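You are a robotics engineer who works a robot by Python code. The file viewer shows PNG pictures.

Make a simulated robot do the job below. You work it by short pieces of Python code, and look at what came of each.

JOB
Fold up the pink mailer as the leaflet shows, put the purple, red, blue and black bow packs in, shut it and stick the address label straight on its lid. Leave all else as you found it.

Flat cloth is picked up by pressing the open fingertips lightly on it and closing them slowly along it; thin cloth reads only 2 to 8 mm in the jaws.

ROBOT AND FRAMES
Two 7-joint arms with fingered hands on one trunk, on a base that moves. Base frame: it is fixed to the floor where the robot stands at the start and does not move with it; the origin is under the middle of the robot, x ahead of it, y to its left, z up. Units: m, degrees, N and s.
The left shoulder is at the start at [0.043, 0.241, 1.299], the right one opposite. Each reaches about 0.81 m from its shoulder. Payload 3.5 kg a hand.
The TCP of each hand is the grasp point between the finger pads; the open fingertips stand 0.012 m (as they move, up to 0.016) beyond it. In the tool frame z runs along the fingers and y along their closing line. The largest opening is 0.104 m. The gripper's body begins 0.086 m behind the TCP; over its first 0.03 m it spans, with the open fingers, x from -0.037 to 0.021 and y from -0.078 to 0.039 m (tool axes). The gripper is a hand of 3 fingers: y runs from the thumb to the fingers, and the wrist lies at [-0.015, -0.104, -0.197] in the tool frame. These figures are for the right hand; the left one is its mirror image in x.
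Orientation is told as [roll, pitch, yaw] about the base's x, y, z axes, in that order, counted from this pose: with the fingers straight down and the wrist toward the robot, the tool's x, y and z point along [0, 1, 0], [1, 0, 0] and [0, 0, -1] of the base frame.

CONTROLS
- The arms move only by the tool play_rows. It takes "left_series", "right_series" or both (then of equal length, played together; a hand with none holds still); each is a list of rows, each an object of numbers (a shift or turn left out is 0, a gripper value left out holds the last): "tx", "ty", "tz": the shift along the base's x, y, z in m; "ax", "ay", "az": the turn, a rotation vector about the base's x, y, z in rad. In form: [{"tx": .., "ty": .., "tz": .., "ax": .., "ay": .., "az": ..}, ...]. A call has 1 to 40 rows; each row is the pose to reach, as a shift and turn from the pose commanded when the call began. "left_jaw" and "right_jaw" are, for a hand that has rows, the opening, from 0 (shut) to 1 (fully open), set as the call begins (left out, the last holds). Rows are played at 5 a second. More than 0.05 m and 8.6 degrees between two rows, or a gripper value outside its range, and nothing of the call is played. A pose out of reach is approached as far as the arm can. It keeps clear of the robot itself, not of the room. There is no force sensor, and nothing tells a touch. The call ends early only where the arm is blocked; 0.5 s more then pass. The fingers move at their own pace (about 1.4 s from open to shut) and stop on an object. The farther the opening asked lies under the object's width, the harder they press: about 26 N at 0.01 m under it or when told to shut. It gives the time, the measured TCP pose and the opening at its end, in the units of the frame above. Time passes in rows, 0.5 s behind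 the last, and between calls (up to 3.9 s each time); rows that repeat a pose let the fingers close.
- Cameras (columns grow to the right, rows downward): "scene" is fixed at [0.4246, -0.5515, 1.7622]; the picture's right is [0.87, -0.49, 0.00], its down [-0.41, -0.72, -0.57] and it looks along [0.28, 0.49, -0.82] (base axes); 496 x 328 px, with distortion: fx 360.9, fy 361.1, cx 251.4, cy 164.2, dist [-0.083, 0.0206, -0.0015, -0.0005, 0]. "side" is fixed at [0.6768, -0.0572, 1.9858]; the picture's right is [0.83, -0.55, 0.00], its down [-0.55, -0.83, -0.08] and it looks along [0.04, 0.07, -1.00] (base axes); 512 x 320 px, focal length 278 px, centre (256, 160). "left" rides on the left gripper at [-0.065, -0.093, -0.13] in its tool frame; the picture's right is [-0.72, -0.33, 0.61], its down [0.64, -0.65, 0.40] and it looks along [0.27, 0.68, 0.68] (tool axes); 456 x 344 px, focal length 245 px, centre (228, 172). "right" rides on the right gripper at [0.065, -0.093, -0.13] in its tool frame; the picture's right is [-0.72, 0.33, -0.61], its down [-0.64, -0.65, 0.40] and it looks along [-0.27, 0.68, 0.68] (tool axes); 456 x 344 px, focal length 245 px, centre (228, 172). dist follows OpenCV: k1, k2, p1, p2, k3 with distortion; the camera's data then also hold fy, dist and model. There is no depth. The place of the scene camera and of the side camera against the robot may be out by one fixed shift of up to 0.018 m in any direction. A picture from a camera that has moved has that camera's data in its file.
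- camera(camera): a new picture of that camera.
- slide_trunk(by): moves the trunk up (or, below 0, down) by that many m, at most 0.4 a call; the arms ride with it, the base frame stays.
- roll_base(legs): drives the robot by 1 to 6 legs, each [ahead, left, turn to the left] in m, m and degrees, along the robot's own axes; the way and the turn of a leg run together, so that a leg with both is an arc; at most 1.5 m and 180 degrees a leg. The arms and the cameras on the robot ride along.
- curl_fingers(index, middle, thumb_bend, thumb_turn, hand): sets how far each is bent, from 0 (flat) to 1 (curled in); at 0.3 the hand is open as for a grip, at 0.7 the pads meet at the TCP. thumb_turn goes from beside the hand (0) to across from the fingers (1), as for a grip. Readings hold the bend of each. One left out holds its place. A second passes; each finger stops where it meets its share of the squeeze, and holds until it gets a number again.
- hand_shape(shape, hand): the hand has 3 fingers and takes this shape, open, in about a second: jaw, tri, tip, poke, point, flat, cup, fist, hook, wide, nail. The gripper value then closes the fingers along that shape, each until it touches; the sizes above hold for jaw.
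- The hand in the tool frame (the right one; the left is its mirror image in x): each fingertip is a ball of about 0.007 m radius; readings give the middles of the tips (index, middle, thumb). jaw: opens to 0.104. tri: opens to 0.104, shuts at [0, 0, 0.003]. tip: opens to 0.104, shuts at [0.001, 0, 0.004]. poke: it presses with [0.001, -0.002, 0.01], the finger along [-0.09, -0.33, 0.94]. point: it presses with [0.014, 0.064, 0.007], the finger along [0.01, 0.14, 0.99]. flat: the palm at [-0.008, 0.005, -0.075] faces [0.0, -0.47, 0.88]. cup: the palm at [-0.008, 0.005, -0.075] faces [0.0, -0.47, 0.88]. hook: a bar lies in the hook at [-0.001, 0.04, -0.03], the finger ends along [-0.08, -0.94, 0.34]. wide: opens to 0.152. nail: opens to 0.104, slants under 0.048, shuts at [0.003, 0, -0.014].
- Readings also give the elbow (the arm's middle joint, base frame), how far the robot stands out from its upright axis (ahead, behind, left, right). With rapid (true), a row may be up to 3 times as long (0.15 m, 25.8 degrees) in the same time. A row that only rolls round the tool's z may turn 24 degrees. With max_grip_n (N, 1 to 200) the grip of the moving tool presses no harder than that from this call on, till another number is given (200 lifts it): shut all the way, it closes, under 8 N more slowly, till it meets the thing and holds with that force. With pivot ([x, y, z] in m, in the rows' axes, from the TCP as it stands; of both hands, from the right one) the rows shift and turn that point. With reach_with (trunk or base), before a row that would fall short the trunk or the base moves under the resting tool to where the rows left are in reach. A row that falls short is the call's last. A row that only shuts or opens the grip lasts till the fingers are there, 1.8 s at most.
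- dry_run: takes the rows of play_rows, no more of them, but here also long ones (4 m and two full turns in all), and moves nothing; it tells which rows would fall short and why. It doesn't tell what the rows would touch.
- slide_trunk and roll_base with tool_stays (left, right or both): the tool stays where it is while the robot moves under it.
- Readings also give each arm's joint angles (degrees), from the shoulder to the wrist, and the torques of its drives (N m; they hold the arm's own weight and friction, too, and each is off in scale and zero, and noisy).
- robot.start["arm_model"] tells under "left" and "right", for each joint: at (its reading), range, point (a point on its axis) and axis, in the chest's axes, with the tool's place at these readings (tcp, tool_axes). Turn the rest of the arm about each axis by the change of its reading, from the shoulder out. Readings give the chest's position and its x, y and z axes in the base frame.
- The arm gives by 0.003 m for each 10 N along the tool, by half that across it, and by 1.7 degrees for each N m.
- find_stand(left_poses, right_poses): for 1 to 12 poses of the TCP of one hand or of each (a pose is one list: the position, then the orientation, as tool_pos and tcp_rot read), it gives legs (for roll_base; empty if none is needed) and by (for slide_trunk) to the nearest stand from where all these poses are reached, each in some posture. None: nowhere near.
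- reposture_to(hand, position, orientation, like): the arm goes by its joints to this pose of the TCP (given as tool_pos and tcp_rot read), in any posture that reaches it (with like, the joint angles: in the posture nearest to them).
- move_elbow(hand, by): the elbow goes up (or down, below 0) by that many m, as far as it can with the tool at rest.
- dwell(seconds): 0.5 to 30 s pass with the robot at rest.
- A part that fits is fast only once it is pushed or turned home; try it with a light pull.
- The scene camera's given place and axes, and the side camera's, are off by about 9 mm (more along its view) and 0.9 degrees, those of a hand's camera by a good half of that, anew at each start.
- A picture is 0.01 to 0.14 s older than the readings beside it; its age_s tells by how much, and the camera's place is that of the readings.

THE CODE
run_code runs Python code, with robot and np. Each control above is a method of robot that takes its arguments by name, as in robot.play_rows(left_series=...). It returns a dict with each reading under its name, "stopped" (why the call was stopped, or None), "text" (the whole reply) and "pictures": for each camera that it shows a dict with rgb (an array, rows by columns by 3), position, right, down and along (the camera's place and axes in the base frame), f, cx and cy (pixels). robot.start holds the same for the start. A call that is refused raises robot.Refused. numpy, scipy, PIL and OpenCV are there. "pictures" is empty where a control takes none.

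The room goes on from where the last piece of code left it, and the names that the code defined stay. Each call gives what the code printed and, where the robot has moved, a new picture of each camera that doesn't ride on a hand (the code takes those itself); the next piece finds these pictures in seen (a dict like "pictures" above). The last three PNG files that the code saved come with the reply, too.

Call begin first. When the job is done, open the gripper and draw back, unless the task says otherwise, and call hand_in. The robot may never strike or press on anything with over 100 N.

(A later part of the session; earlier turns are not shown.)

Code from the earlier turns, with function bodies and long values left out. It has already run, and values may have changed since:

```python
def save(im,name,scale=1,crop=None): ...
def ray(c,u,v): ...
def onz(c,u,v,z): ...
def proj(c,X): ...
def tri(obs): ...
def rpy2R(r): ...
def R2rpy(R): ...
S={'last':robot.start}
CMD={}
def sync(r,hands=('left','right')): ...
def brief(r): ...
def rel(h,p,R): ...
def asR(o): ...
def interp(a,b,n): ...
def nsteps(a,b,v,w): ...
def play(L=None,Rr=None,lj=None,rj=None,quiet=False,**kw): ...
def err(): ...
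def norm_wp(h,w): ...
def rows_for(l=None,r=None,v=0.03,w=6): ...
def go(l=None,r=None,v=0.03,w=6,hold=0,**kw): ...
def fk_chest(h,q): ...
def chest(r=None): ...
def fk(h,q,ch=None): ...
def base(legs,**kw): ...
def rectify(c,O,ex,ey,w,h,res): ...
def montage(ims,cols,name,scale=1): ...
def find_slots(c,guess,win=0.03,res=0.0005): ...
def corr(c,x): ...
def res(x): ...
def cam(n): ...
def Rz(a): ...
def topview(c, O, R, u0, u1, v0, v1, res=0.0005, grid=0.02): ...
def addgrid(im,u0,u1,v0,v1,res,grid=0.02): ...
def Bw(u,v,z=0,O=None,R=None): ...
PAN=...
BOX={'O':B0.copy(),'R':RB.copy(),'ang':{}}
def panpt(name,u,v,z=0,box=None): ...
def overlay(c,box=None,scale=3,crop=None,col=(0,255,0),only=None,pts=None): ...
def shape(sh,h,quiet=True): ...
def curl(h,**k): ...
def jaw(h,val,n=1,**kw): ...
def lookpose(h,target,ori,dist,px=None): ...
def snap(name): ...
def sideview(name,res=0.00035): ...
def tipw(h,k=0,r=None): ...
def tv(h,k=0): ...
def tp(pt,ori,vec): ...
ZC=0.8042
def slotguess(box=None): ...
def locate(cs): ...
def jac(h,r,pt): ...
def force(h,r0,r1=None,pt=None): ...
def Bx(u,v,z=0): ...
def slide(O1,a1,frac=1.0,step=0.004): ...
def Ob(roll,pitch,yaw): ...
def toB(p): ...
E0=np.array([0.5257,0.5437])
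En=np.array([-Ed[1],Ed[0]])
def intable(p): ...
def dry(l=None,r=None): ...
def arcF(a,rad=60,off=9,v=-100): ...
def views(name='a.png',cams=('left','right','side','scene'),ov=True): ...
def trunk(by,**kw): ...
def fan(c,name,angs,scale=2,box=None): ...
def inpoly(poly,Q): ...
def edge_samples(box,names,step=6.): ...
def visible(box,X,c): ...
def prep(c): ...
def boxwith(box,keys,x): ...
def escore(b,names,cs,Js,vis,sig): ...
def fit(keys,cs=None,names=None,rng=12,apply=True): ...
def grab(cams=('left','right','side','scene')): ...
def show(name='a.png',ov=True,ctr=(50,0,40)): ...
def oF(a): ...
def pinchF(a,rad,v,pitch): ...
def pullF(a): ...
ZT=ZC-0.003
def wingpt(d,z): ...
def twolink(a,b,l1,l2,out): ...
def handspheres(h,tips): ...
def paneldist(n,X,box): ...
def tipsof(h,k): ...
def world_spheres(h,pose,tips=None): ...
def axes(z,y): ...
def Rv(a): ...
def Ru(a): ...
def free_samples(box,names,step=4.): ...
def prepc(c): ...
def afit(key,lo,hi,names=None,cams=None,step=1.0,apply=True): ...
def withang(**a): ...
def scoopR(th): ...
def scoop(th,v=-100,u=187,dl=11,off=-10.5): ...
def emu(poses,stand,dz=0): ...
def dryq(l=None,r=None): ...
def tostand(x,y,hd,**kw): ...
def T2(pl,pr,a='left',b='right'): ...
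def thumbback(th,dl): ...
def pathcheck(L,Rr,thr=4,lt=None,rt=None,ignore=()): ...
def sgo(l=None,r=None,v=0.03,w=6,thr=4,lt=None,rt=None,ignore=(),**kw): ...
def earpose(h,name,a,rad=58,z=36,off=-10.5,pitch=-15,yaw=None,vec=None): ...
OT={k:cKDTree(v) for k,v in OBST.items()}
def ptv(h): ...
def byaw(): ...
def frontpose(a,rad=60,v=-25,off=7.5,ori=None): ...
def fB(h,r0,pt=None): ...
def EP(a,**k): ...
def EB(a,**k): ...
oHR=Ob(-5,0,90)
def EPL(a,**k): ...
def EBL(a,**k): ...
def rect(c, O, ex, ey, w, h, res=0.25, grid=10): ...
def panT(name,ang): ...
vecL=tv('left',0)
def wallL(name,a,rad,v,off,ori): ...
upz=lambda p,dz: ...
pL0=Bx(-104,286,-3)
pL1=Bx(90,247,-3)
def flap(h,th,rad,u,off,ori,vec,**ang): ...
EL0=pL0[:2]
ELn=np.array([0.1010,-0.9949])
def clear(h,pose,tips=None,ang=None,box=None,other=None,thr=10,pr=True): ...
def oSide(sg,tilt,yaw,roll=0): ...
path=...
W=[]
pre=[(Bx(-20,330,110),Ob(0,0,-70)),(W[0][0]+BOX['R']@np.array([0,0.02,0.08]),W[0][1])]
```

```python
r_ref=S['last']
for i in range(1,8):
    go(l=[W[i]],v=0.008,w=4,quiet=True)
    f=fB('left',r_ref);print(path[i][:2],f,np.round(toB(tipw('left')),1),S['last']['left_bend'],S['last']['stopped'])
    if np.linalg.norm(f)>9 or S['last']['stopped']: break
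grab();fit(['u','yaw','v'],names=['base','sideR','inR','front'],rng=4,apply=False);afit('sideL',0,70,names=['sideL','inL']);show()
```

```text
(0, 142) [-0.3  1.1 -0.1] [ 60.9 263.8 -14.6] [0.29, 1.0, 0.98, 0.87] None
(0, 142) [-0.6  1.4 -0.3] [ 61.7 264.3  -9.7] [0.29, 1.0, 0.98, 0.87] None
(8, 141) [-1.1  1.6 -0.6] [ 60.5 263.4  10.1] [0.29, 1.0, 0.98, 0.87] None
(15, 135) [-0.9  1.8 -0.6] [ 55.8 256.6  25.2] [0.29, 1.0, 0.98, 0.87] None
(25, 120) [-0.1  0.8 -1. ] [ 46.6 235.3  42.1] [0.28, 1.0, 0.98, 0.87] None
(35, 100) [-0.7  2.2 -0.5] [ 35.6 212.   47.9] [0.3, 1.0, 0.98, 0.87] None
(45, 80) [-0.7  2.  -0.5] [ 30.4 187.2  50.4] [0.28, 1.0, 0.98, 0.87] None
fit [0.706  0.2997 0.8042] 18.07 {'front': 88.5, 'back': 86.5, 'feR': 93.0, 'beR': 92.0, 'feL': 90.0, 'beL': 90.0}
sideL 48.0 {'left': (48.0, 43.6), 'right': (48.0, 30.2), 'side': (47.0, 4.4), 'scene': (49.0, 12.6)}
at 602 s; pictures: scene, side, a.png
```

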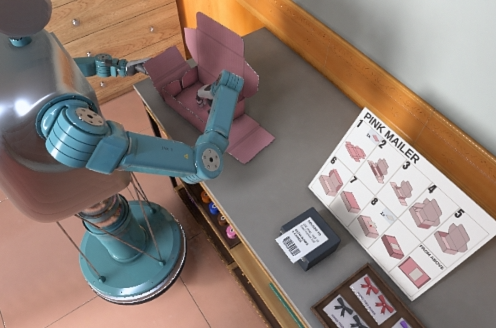

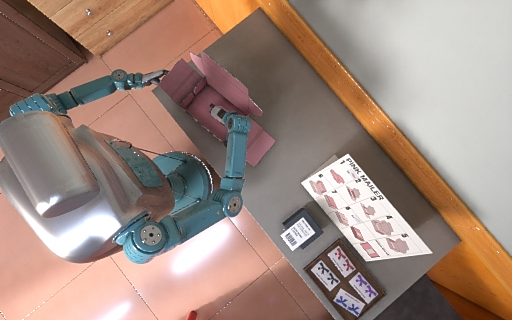

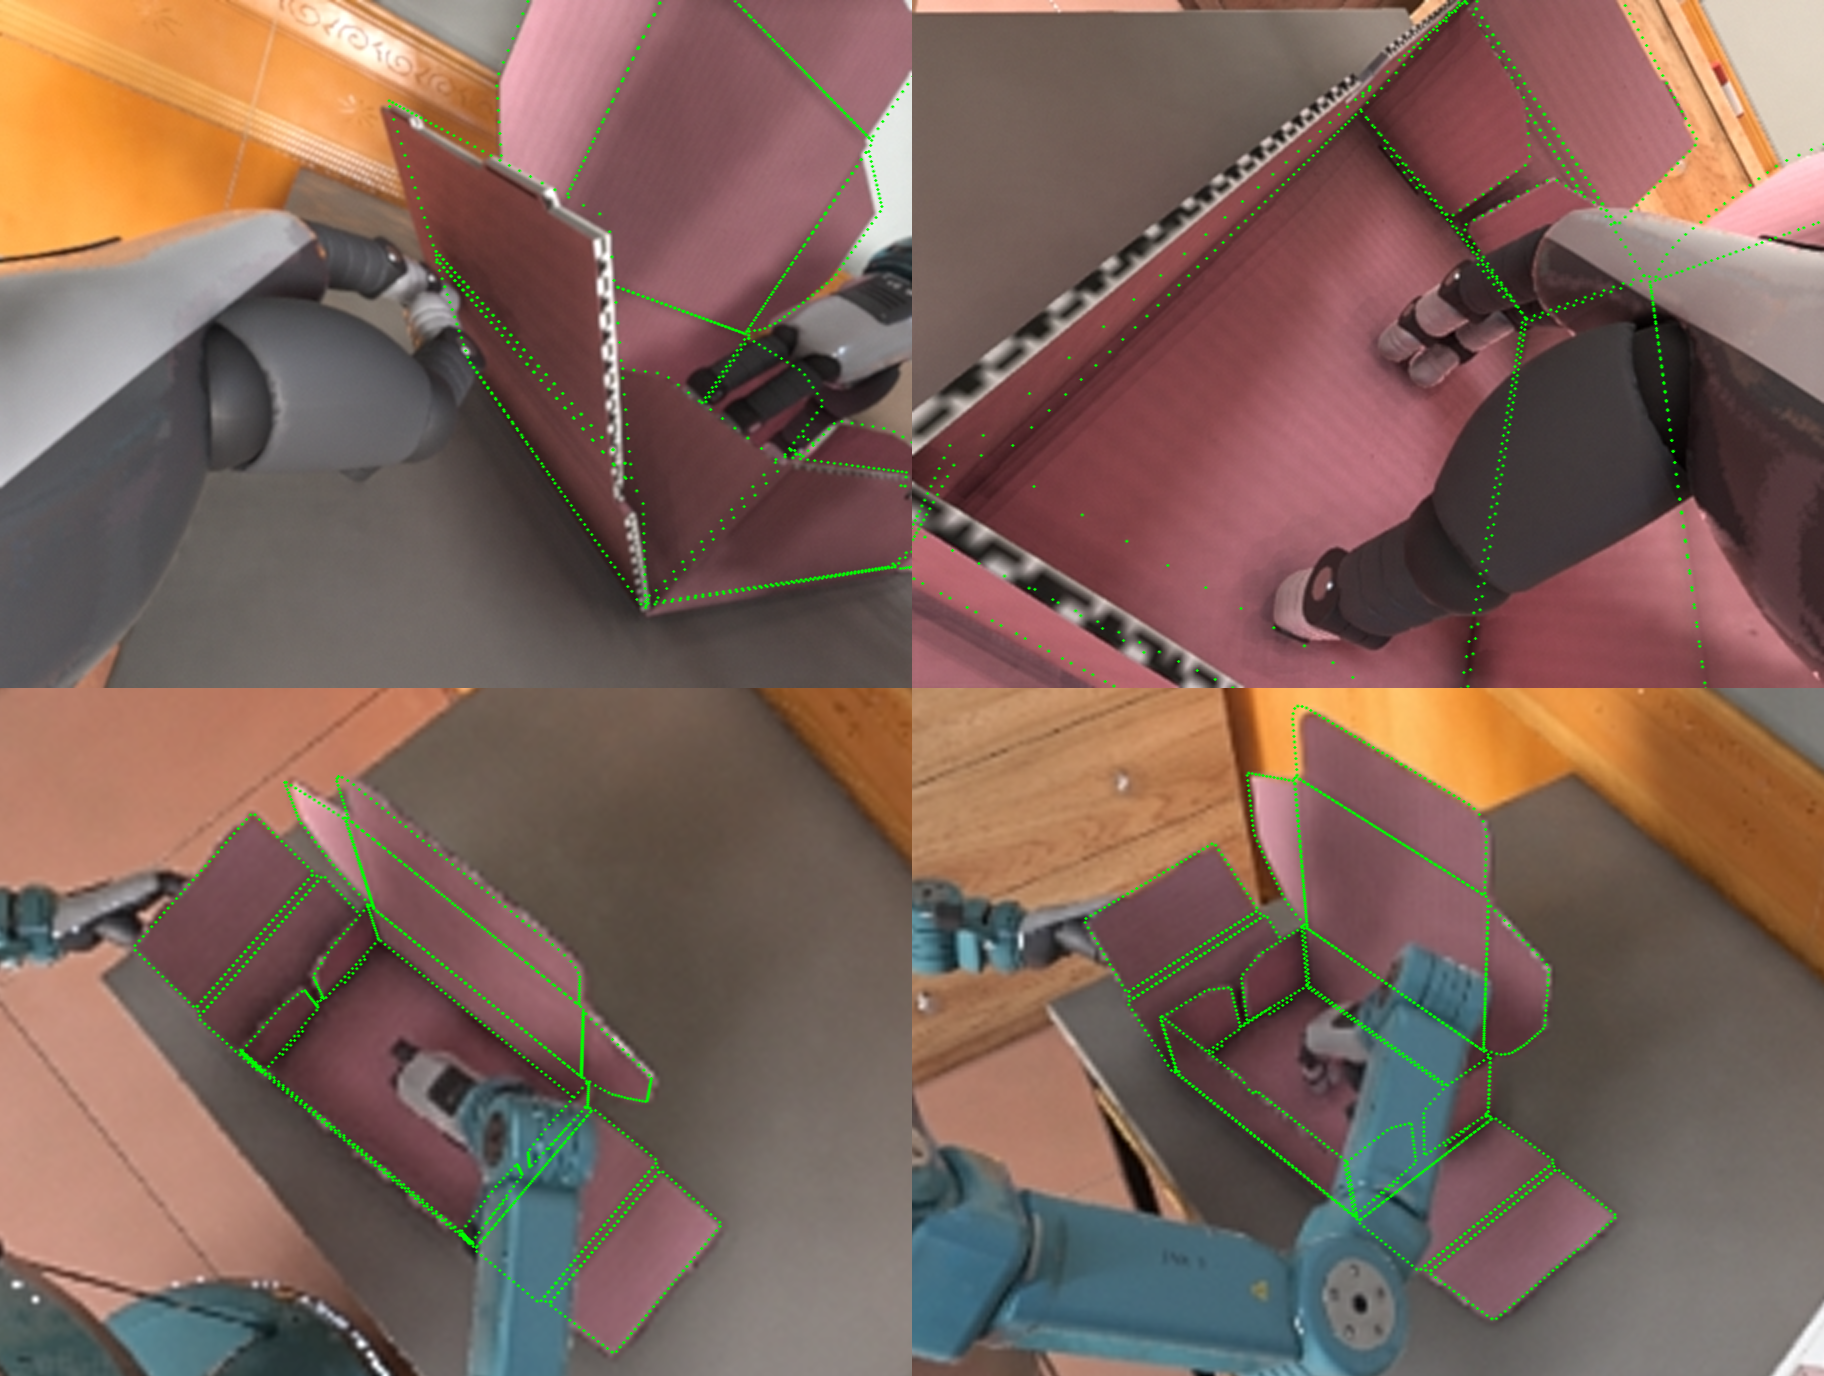

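```python
go(r=[(CMD['right'][0]+[0,0,-0.003],None)],v=0.003,quiet=True)
fit(['u','yaw','v'],names=['base','sideR','inR','front','sideL','inL'],rng=4)
W=[flap('left',th,rad,u,off,oSide(1,ti,5,ro),vecL) for th,rad,u,off,ti,ro in path]
for i in range(8,12):
    go(l=[W[i]],v=0.006,w=4,quiet=True)
    f=fB('left',r_ref);print(path[i][:2],f,np.round(toB(tipw('left')),1),S['last']['left_bend'],S['last']['stopped'])
    if np.linalg.norm(f)>9 or S['last']['stopped']: break
grab();fit(['u','yaw','v'],names=['base','sideR','inR','front'],rng=4,apply=False);afit('sideL',60,100,names=['sideL','inL']);show()
```

```text
fit [0.7053 0.2984 0.8042] 16.87 {'front': 88.5, 'back': 86.5, 'feR': 93.0, 'beR': 92.0, 'feL': 90.0, 'beL': 90.0, 'sideL': 48.0}
(55, 66) [-0.8  5.8  5.9] [ 29.3 174.2  58.2] [0.24, 1.0, 0.98, 0.87] None
(70, 62) [ 3.1 -2.6 -5.8] [ 15.8 151.9  48.8] [0.34, 1.0, 0.98, 0.87] None
(82, 62) [-1.7  1.  -4.7] [ 22.6 139.7  61.3] [0.28, 1.0, 0.98, 0.87] None
(90, 62) [ 0.7 -0.1 -4.2] [ 23.7 133.6  61.4] [0.27, 1.0, 0.98, 0.87] None
fit [0.7057 0.298  0.8042] 16.87 {'front': 88.5, 'back': 86.5, 'feR': 93.0, 'beR': 92.0, 'feL': 90.0, 'beL': 90.0, 'sideL': 48.0}
sideL 88.0 {'left': (88.0, 36.0), 'right': (91.0, 21.4), 'side': (87.0, 10.3), 'scene': (88.0, 9.4)}
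at 607 s; pictures: scene, side, a.png
```

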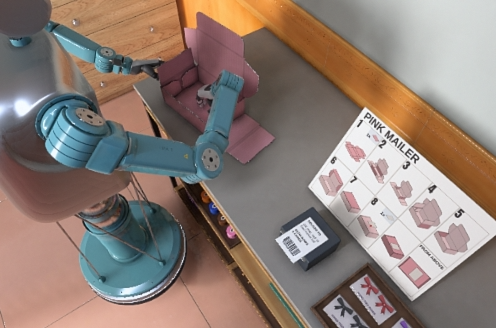

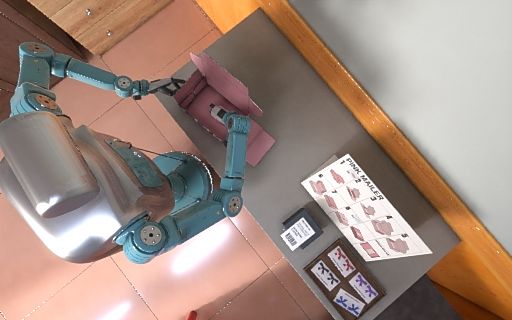

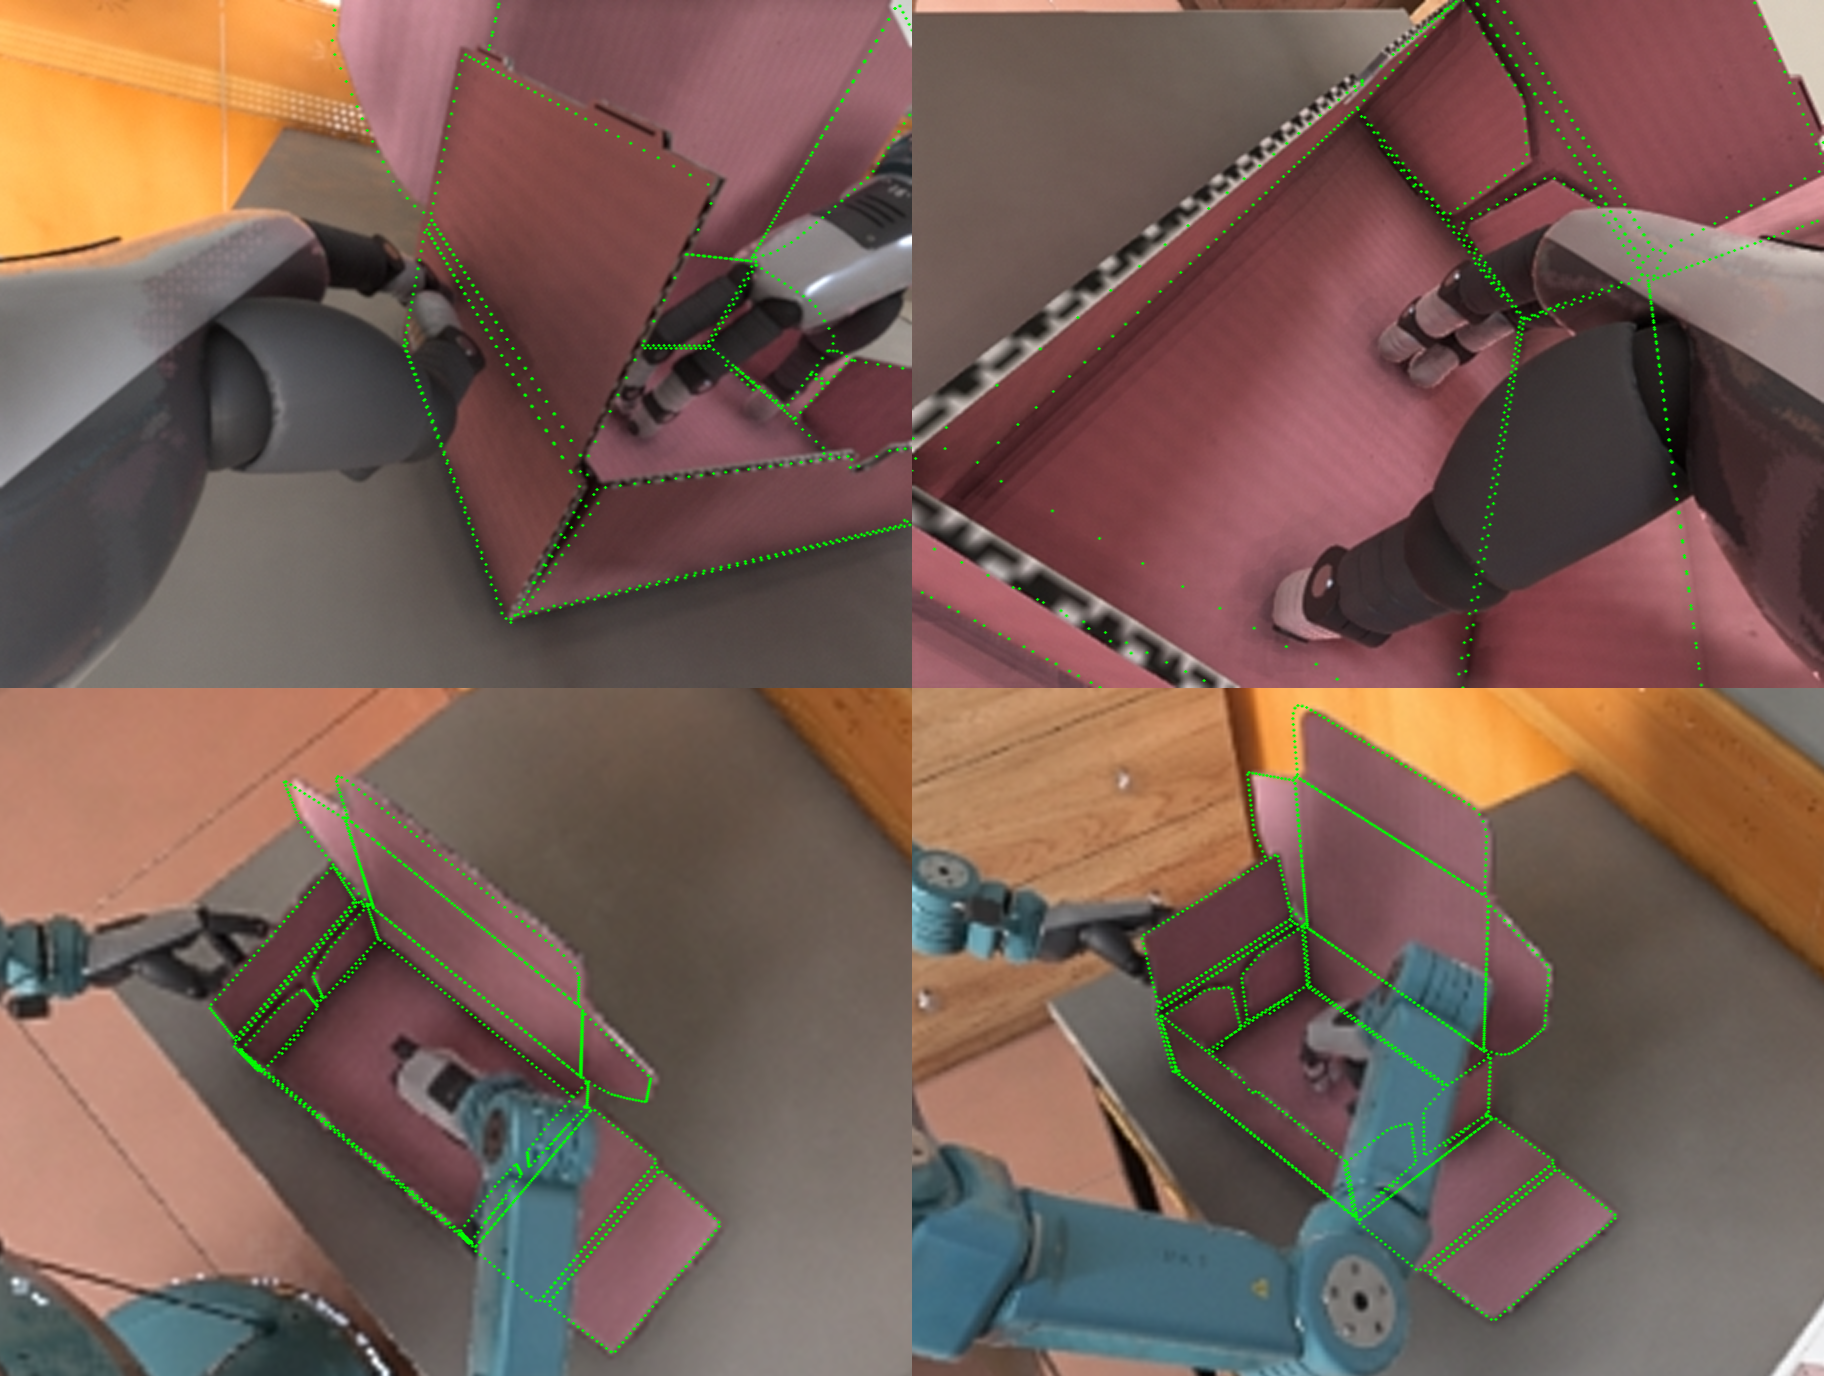

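```python
Wb=[flap('left',th,62,20,-11,oSide(1,34,5,5),vecL) for th in (80,70,60,50)]
go(l=Wb,v=0.005,w=4,quiet=True)
go(l=[(Wb[-1][0]+BOX['R']@np.array([0,0.03,0]),Wb[-1][1])],v=0.008,quiet=True)
grab();afit('sideL',35,90,names=['sideL','inL']);brief(S['last']);show()
```

```text
sideL 55.0 {'left': (55.0, 41.5), 'right': (55.0, 24.9), 'side': (53.0, 6.2), 'scene': (57.0, 9.2)}
t=610.8 stopped=None
 left: [0.6069 0.4826 0.8292] [-56.2, -3.4, 19.4] gap 0.0961 q [-2.5, 63.7, -35.6, 112.9, 118.0, 4.5, -7.2]
 right: [0.7204 0.2613 0.8149] [-5.2, -0.4, 106.8] gap 0.0858 q [49.1, 16.1, -50.9, 78.3, 69.8, -71.8, -60.5]
at 611 s; pictures: scene, side, a.png
```

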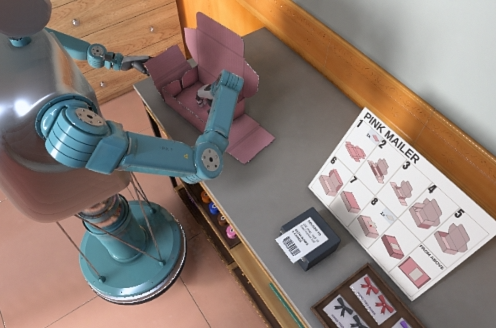

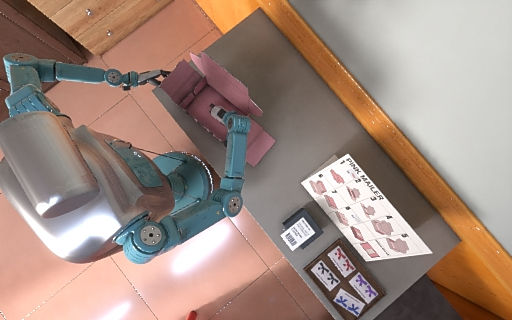

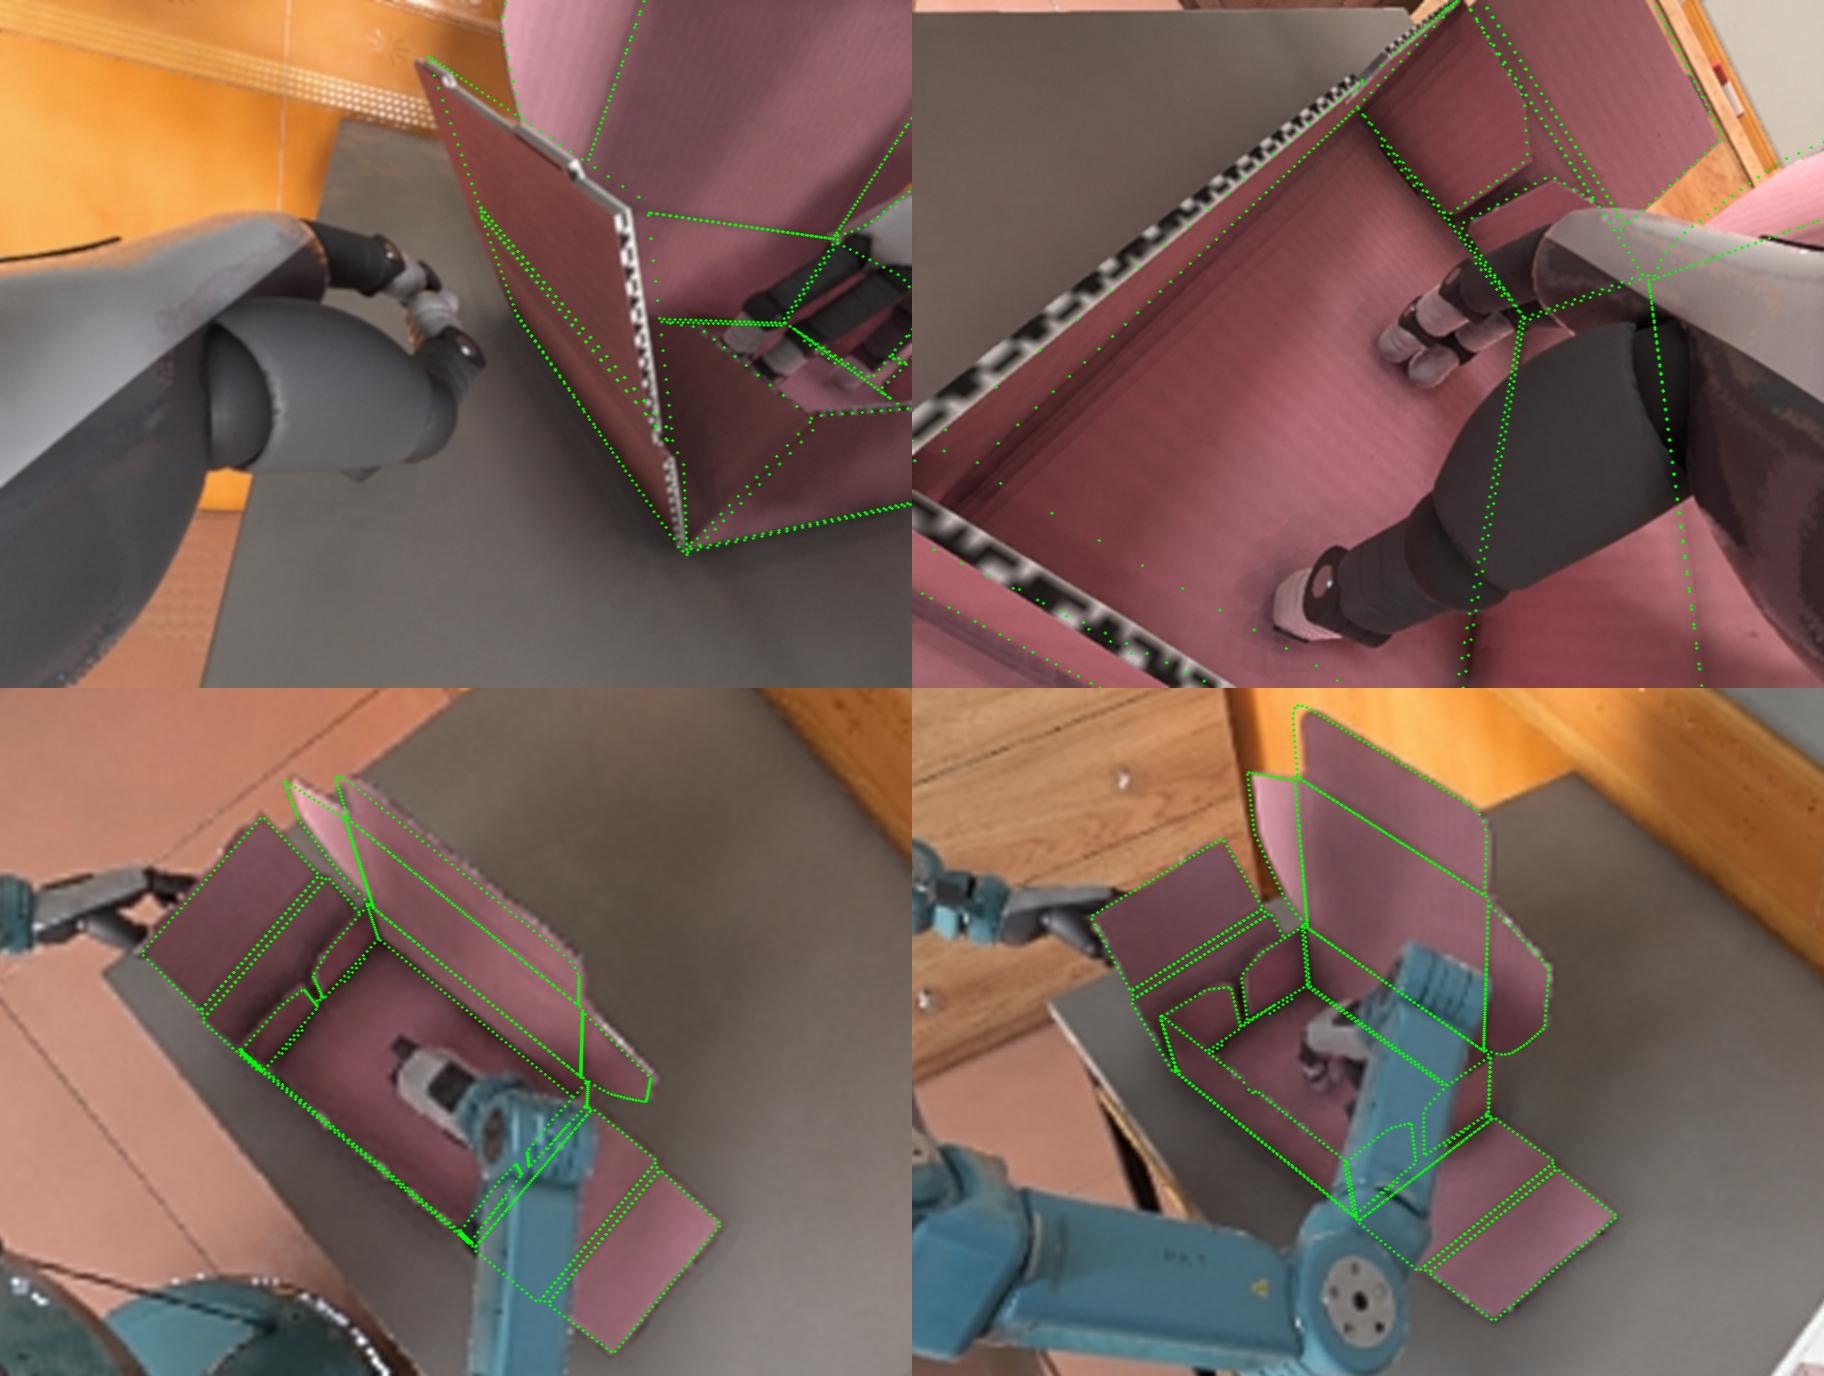

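```python
def rollang(s,th,psi): return {'side'+s:th,'strip'+s:psi/2,'in'+s:psi/2}
def rollpose(h,th,psi,r,g=None,pitch=None,zt=None,u=0,vt=133.3):
    s='L' if h=='left' else 'R';sg=1 if h=='left' else -1
    F=toB(panpt('in'+s,u,sg*(204+r),-10.0,withang(**rollang(s,th,psi))))
    if g is None:
        d=np.array([vt-sg*F[1],F[2]-zt]);g=(np.linalg.norm(d)-14)/105;pitch=-np.degrees(np.arctan2(d[1],d[0]))
    t=tipsof(h,float(g));vec=(t[0]+t[1])/2;vec[0]=0
    return tp(Bx(*F),Ob(0,pitch,-90*sg),vec),float(g),pitch
plan=[(48,0,58,.6,-38,None),(55,0,58,.6,-38,None),(72,0,58,.6,-32,None),(90,0,57,.6,-26,None),(90,25,56,.6,-24,None),(90,50,55,.6,-22,None),(90,70,54,.6,-20,None),
 (90,90,52,None,None,62),(90,110,52,None,None,56),(90,130,50,None,None,47),(90,150,47,None,None,38),(90,165,45,None,None,32),(90,180,45,None,None,27)]
RP=[]
for th,psi,r_,g,pit,zt in plan:
    p,g,pit=rollpose('left',th,psi,r_,g,pit,zt,u=-3);RP.append((p,g))
    print(th,psi,round(g,2),round(pit),np.round(toB(p[0])),end='');clear('left',p,tips=g,ang=rollang('L',th,psi),other=(CMD['right'],None),thr=8)
print(dryq(l=[(RP[0][0][0]+BOX['R']@np.array([0,0.05,0.0]),RP[0][0][1])]+[p for p,g in RP]))
```

```text
48 0 0.6 -38 [ -3. 255.  75.]   l mid2/inL:-5.1 idx2/inL:-3.3 idxT/inL:0.2 midT/inL:0.2
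55 0 0.6 -38 [ -3. 242.  86.]   l mid2/inL:-3.7 idx2/inL:-1.5 idxT/inL:0.2 midT/inL:0.2
72 0 0.6 -32 [ -3. 209. 110.]   l mid2/inL:-1.4 midT/inL:0.1 idxT/inL:0.3 idx2/inL:0.7
90 0 0.6 -26 [ -3. 168. 122.]   l midT/inL:0.1 idxT/inL:0.3 mid2/inL:1.2 idx2/inL:2.8
90 25 0.6 -24 [ -3. 143. 121.]   l midT/inL:-0.0 idxT/inL:0.4 mid2/inL:5.9 idx2/inL:6.6
90 50 0.6 -22 [ -3. 121. 109.]   l midT/inL:-0.1 idxT/inL:0.5
90 70 0.6 -20 [ -3. 109.  94.]   l midT/inL:-0.1 idxT/inL:0.5
90 90 0.53 -19 [ -3. 101.  77.]   l midT/inL:-0.1 thbT/sideL:0.1 idxT/inL:0.5 thbT/stripL:4.2 thbT/feL:6.9
90 110 0.51 -8 [ -3. 100.  65.]   l thbT/sideL:-0.1 midT/inL:-0.0 idxT/inL:0.4 thbT/feL:4.4 thbT/beL:7.7
90 130 0.43 -2 [ -3. 103.  52.]   l thbT/sideL:-0.3 midT/inL:0.0 idxT/inL:0.4 thbT/feL:3.9 thbT/beL:7.2
90 150 0.31 1 [ -3. 109.  41.]   l thbT/sideL:-0.3 midT/inL:0.1 idxT/inL:0.3 thbT/feL:3.8 thbT/beL:6.8
90 165 0.21 1 [ -3. 114.  35.]   l thbT/sideL:-0.3 idxT/inL:0.2 midT/inL:0.2 thbT/feL:3.8 idx2/inL:6.1 thbT/beL:6.6
90 180 0.1 1 [ -3. 120.  31.]   l thbT/sideL:-0.3 idxT/inL:0.2 midT/inL:0.2 idx2/inL:2.4 idxT/feL:2.8 midT/beL:2.8 thbT/feL:3.8
OK
at 611 s; pictures: scene, side
```

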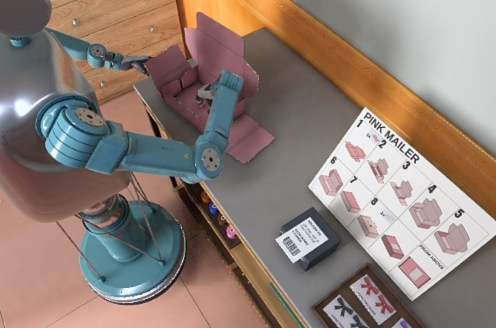

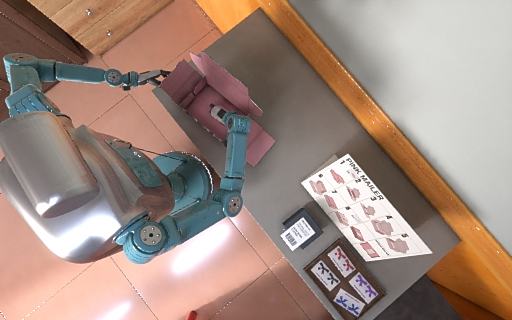

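```python
plan=[(42,0,58,.53,-42,None),(55,0,58,.53,-42,None),(72,0,58,.53,-34,None),(90,0,57,.53,-27,None),(90,25,56,.53,-24,None),(90,50,55,.53,-22,None),(90,70,54,.53,-20,None),
 (90,90,52,None,None,62),(90,110,52,None,None,56),(90,130,50,None,None,47),(90,150,47,None,None,38),(90,165,45,None,None,32),(90,180,45,None,None,27)]
RP=[rollpose('left',th,psi,r_,g,pit,zt,u=-3)[:2] for th,psi,r_,g,pit,zt in plan]
sh=lambda p,du=0,dv=0,dz=0:(p[0]+BOX['R']@np.array([du,dv,dz])/1000,p[1])
sgo(l=[sh(CMD['left'],0,70,10),sh(RP[0][0],0,70,20)],v=0.025,thr=5)
shape('jaw','left');jaw('left',0.53,n=8)
sgo(l=[RP[0][0]],v=0.015,thr=3)
brief(S['last']);r_ref=S['last']
for i in (1,2,3,4):
    go(l=[RP[i][0]],v=0.008,w=3,quiet=True)
    f=fB('left',r_ref);print(plan[i][:2],f,np.round(toB(tipw('left')),1),S['last']['left_bend'],S['last']['stopped'])
    if np.linalg.norm(f)>12 or S['last']['stopped']: break
BOX['ang'].update(rollang('L',90,25))
grab();fit(['u','yaw','v'],names=['base','sideR','inR','front'],rng=4,apply=False);afit(['stripL','inL'],0,40,names=['inL']);show()
```

```text
left jaw [0.31, 0.33, 0.34, 0.97] [[-0.0061, 0.0578, 0.0037], [0.0112, 0.0552, 0.0039], [-0.0004, -0.0544, 0.0028]] 0.0963 None
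left jaw 0.53 [0.49, 0.49, 0.49, 1.0] [[-0.0065, 0.0351, 0.0037], [0.0112, 0.0355, 0.0041], [0.0001, -0.0353, 0.0032]] 0.0547 None
t=620.1 stopped=None
 left: [0.6267 0.5448 0.8701] [0.0, -41.8, -73.0] gap 0.0547 q [19.0, 38.9, -3.7, 73.5, 117.7, -88.4, -92.8]
 right: [0.7206 0.2612 0.8146] [-5.2, -0.4, 106.6] gap 0.0827 q [49.0, 16.1, -50.9, 78.3, 69.7, -71.7, -60.4]
(55, 0) [-0.  -0.5 -0.4] [-10.1 209.5 107.8] [0.49, 0.49, 0.49, 1.0] None
(72, 0) [-0.6  0.5 -0.2] [-10.1 173.8 128.6] [0.49, 0.49, 0.49, 1.0] None
(90, 0) [-1.4  2.   0.3] [ -9.3 131.4 135.6] [0.49, 0.49, 0.49, 1.0] None
(90, 25) [-2.3  4.5  2. ] [ -9.9 105.6 134.5] [0.49, 0.49, 0.49, 1.0] None
fit [0.7079 0.3002 0.8042] 17.27 {'front': 88.5, 'back': 86.5, 'feR': 93.0, 'beR': 92.0, 'feL': 90.0, 'beL': 90.0, 'sideL': 90.0, 'stripL': 12.5, 'inL': 12.5}
['stripL', 'inL'] 10.0 {'left': (15.0, 12.0), 'right': (10.0, 13.8), 'side': (11.0, 8.9), 'scene': (12.0, 9.6)}
at 626 s; pictures: scene, side, a.png
```

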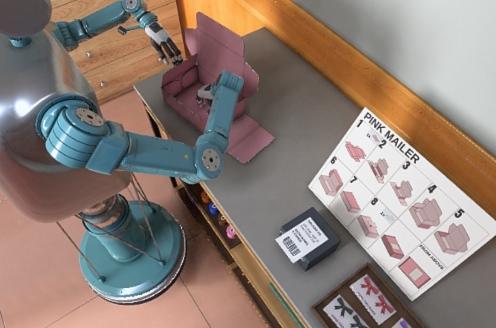

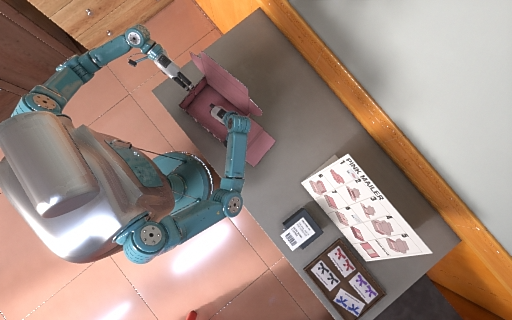

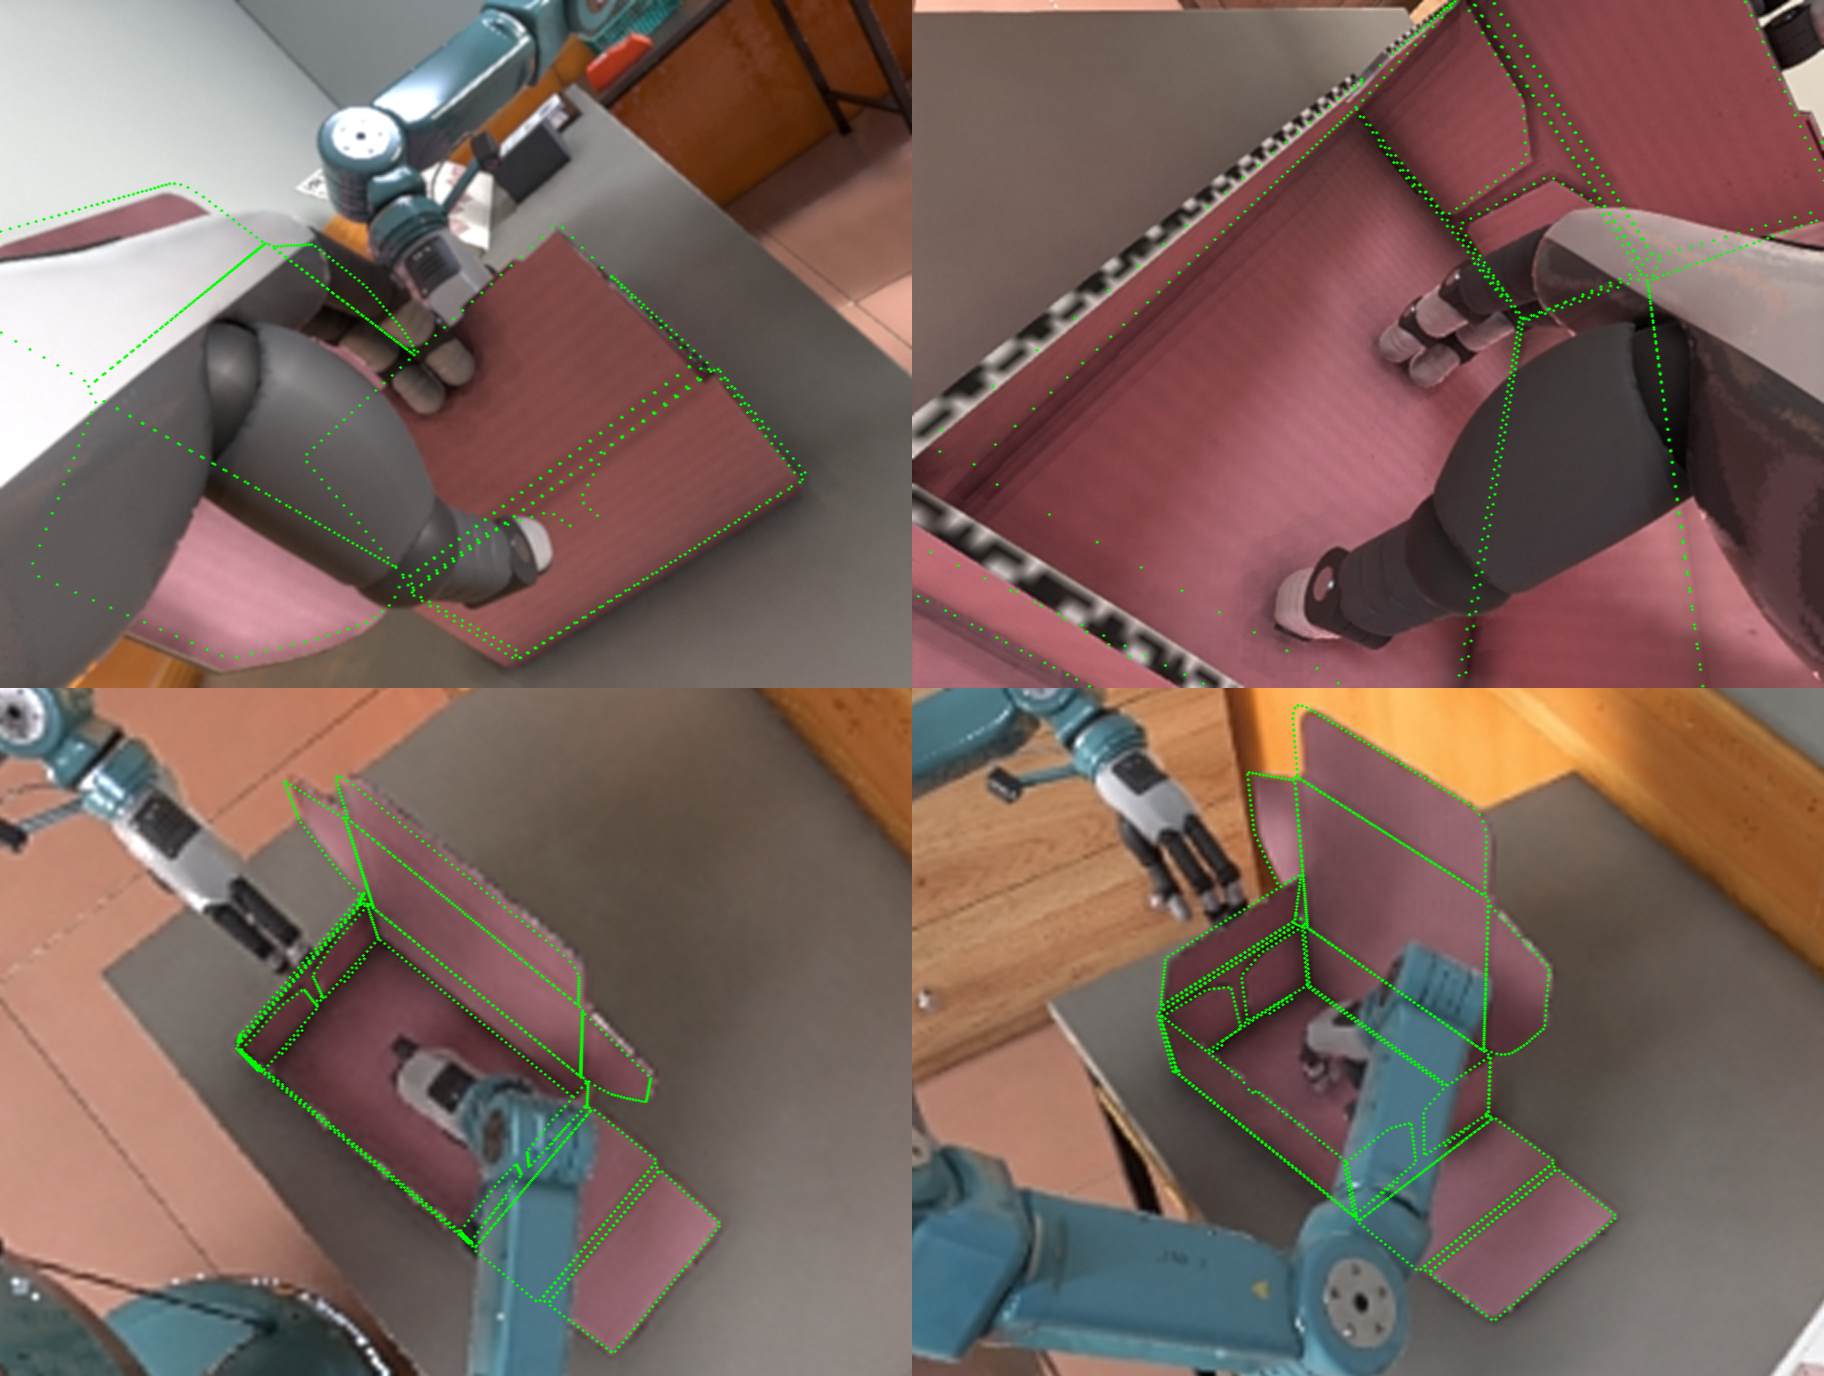

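```python
BOX['O']=np.array([0.7064,0.2992,ZC])
RP=[rollpose('left',th,psi,r_,g,pit,zt,u=-3)[:2] for th,psi,r_,g,pit,zt in plan]
for i in (5,6,7,8):
    go(l=[RP[i][0]],v=0.006,w=3,quiet=True)
    f=fB('left',r_ref);print(plan[i][:2],f,np.round(toB(tipw('left')),1),np.round(toB(tipw('left',2)),1),S['last']['left_bend'],S['last']['stopped'])
    if np.linalg.norm(f)>14 or S['last']['stopped']: break
BOX['ang'].update(rollang('L',90,110))
grab();fit(['u','yaw','v'],names=['base','sideR','inR','front'],rng=4,apply=False);afit(['stripL','inL'],40,70,names=['inL']);show()
```

```text
(90, 50) [-2.1  5.8  2.4] [-11.   87.3 120.5] [ -3.8 150.7  95.5] [0.5, 0.49, 0.49, 1.0] None
(90, 70) [-1.8  6.3  3.4] [ -7.   69.5 105.7] [ -2.6 136.6  82. ] [0.48, 0.49, 0.49, 1.0] None
(90, 90) [-1.8  5.   3.3] [-8.8 66.7 85.3] [ -1.9 132.4  63.2] [0.49, 0.49, 0.49, 1.0] None
(90, 110) [-1.4  3.8  2.9] [-9.2 65.2 66.4] [ -2.3 133.8  57.1] [0.49, 0.49, 0.49, 1.0] None
fit [0.709  0.3002 0.8042] 16.67 {'front': 88.5, 'back': 86.5, 'feR': 93.0, 'beR': 92.0, 'feL': 90.0, 'beL': 90.0, 'sideL': 90.0, 'stripL': 55.0, 'inL': 55.0}
['stripL', 'inL'] 41.0 {'left': (57.0, 5.9), 'right': (41.0, 21.5), 'side': (68.0, 0.2), 'scene': (66.0, 0.7)}
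at 631 s; pictures: scene, side, a.png
```

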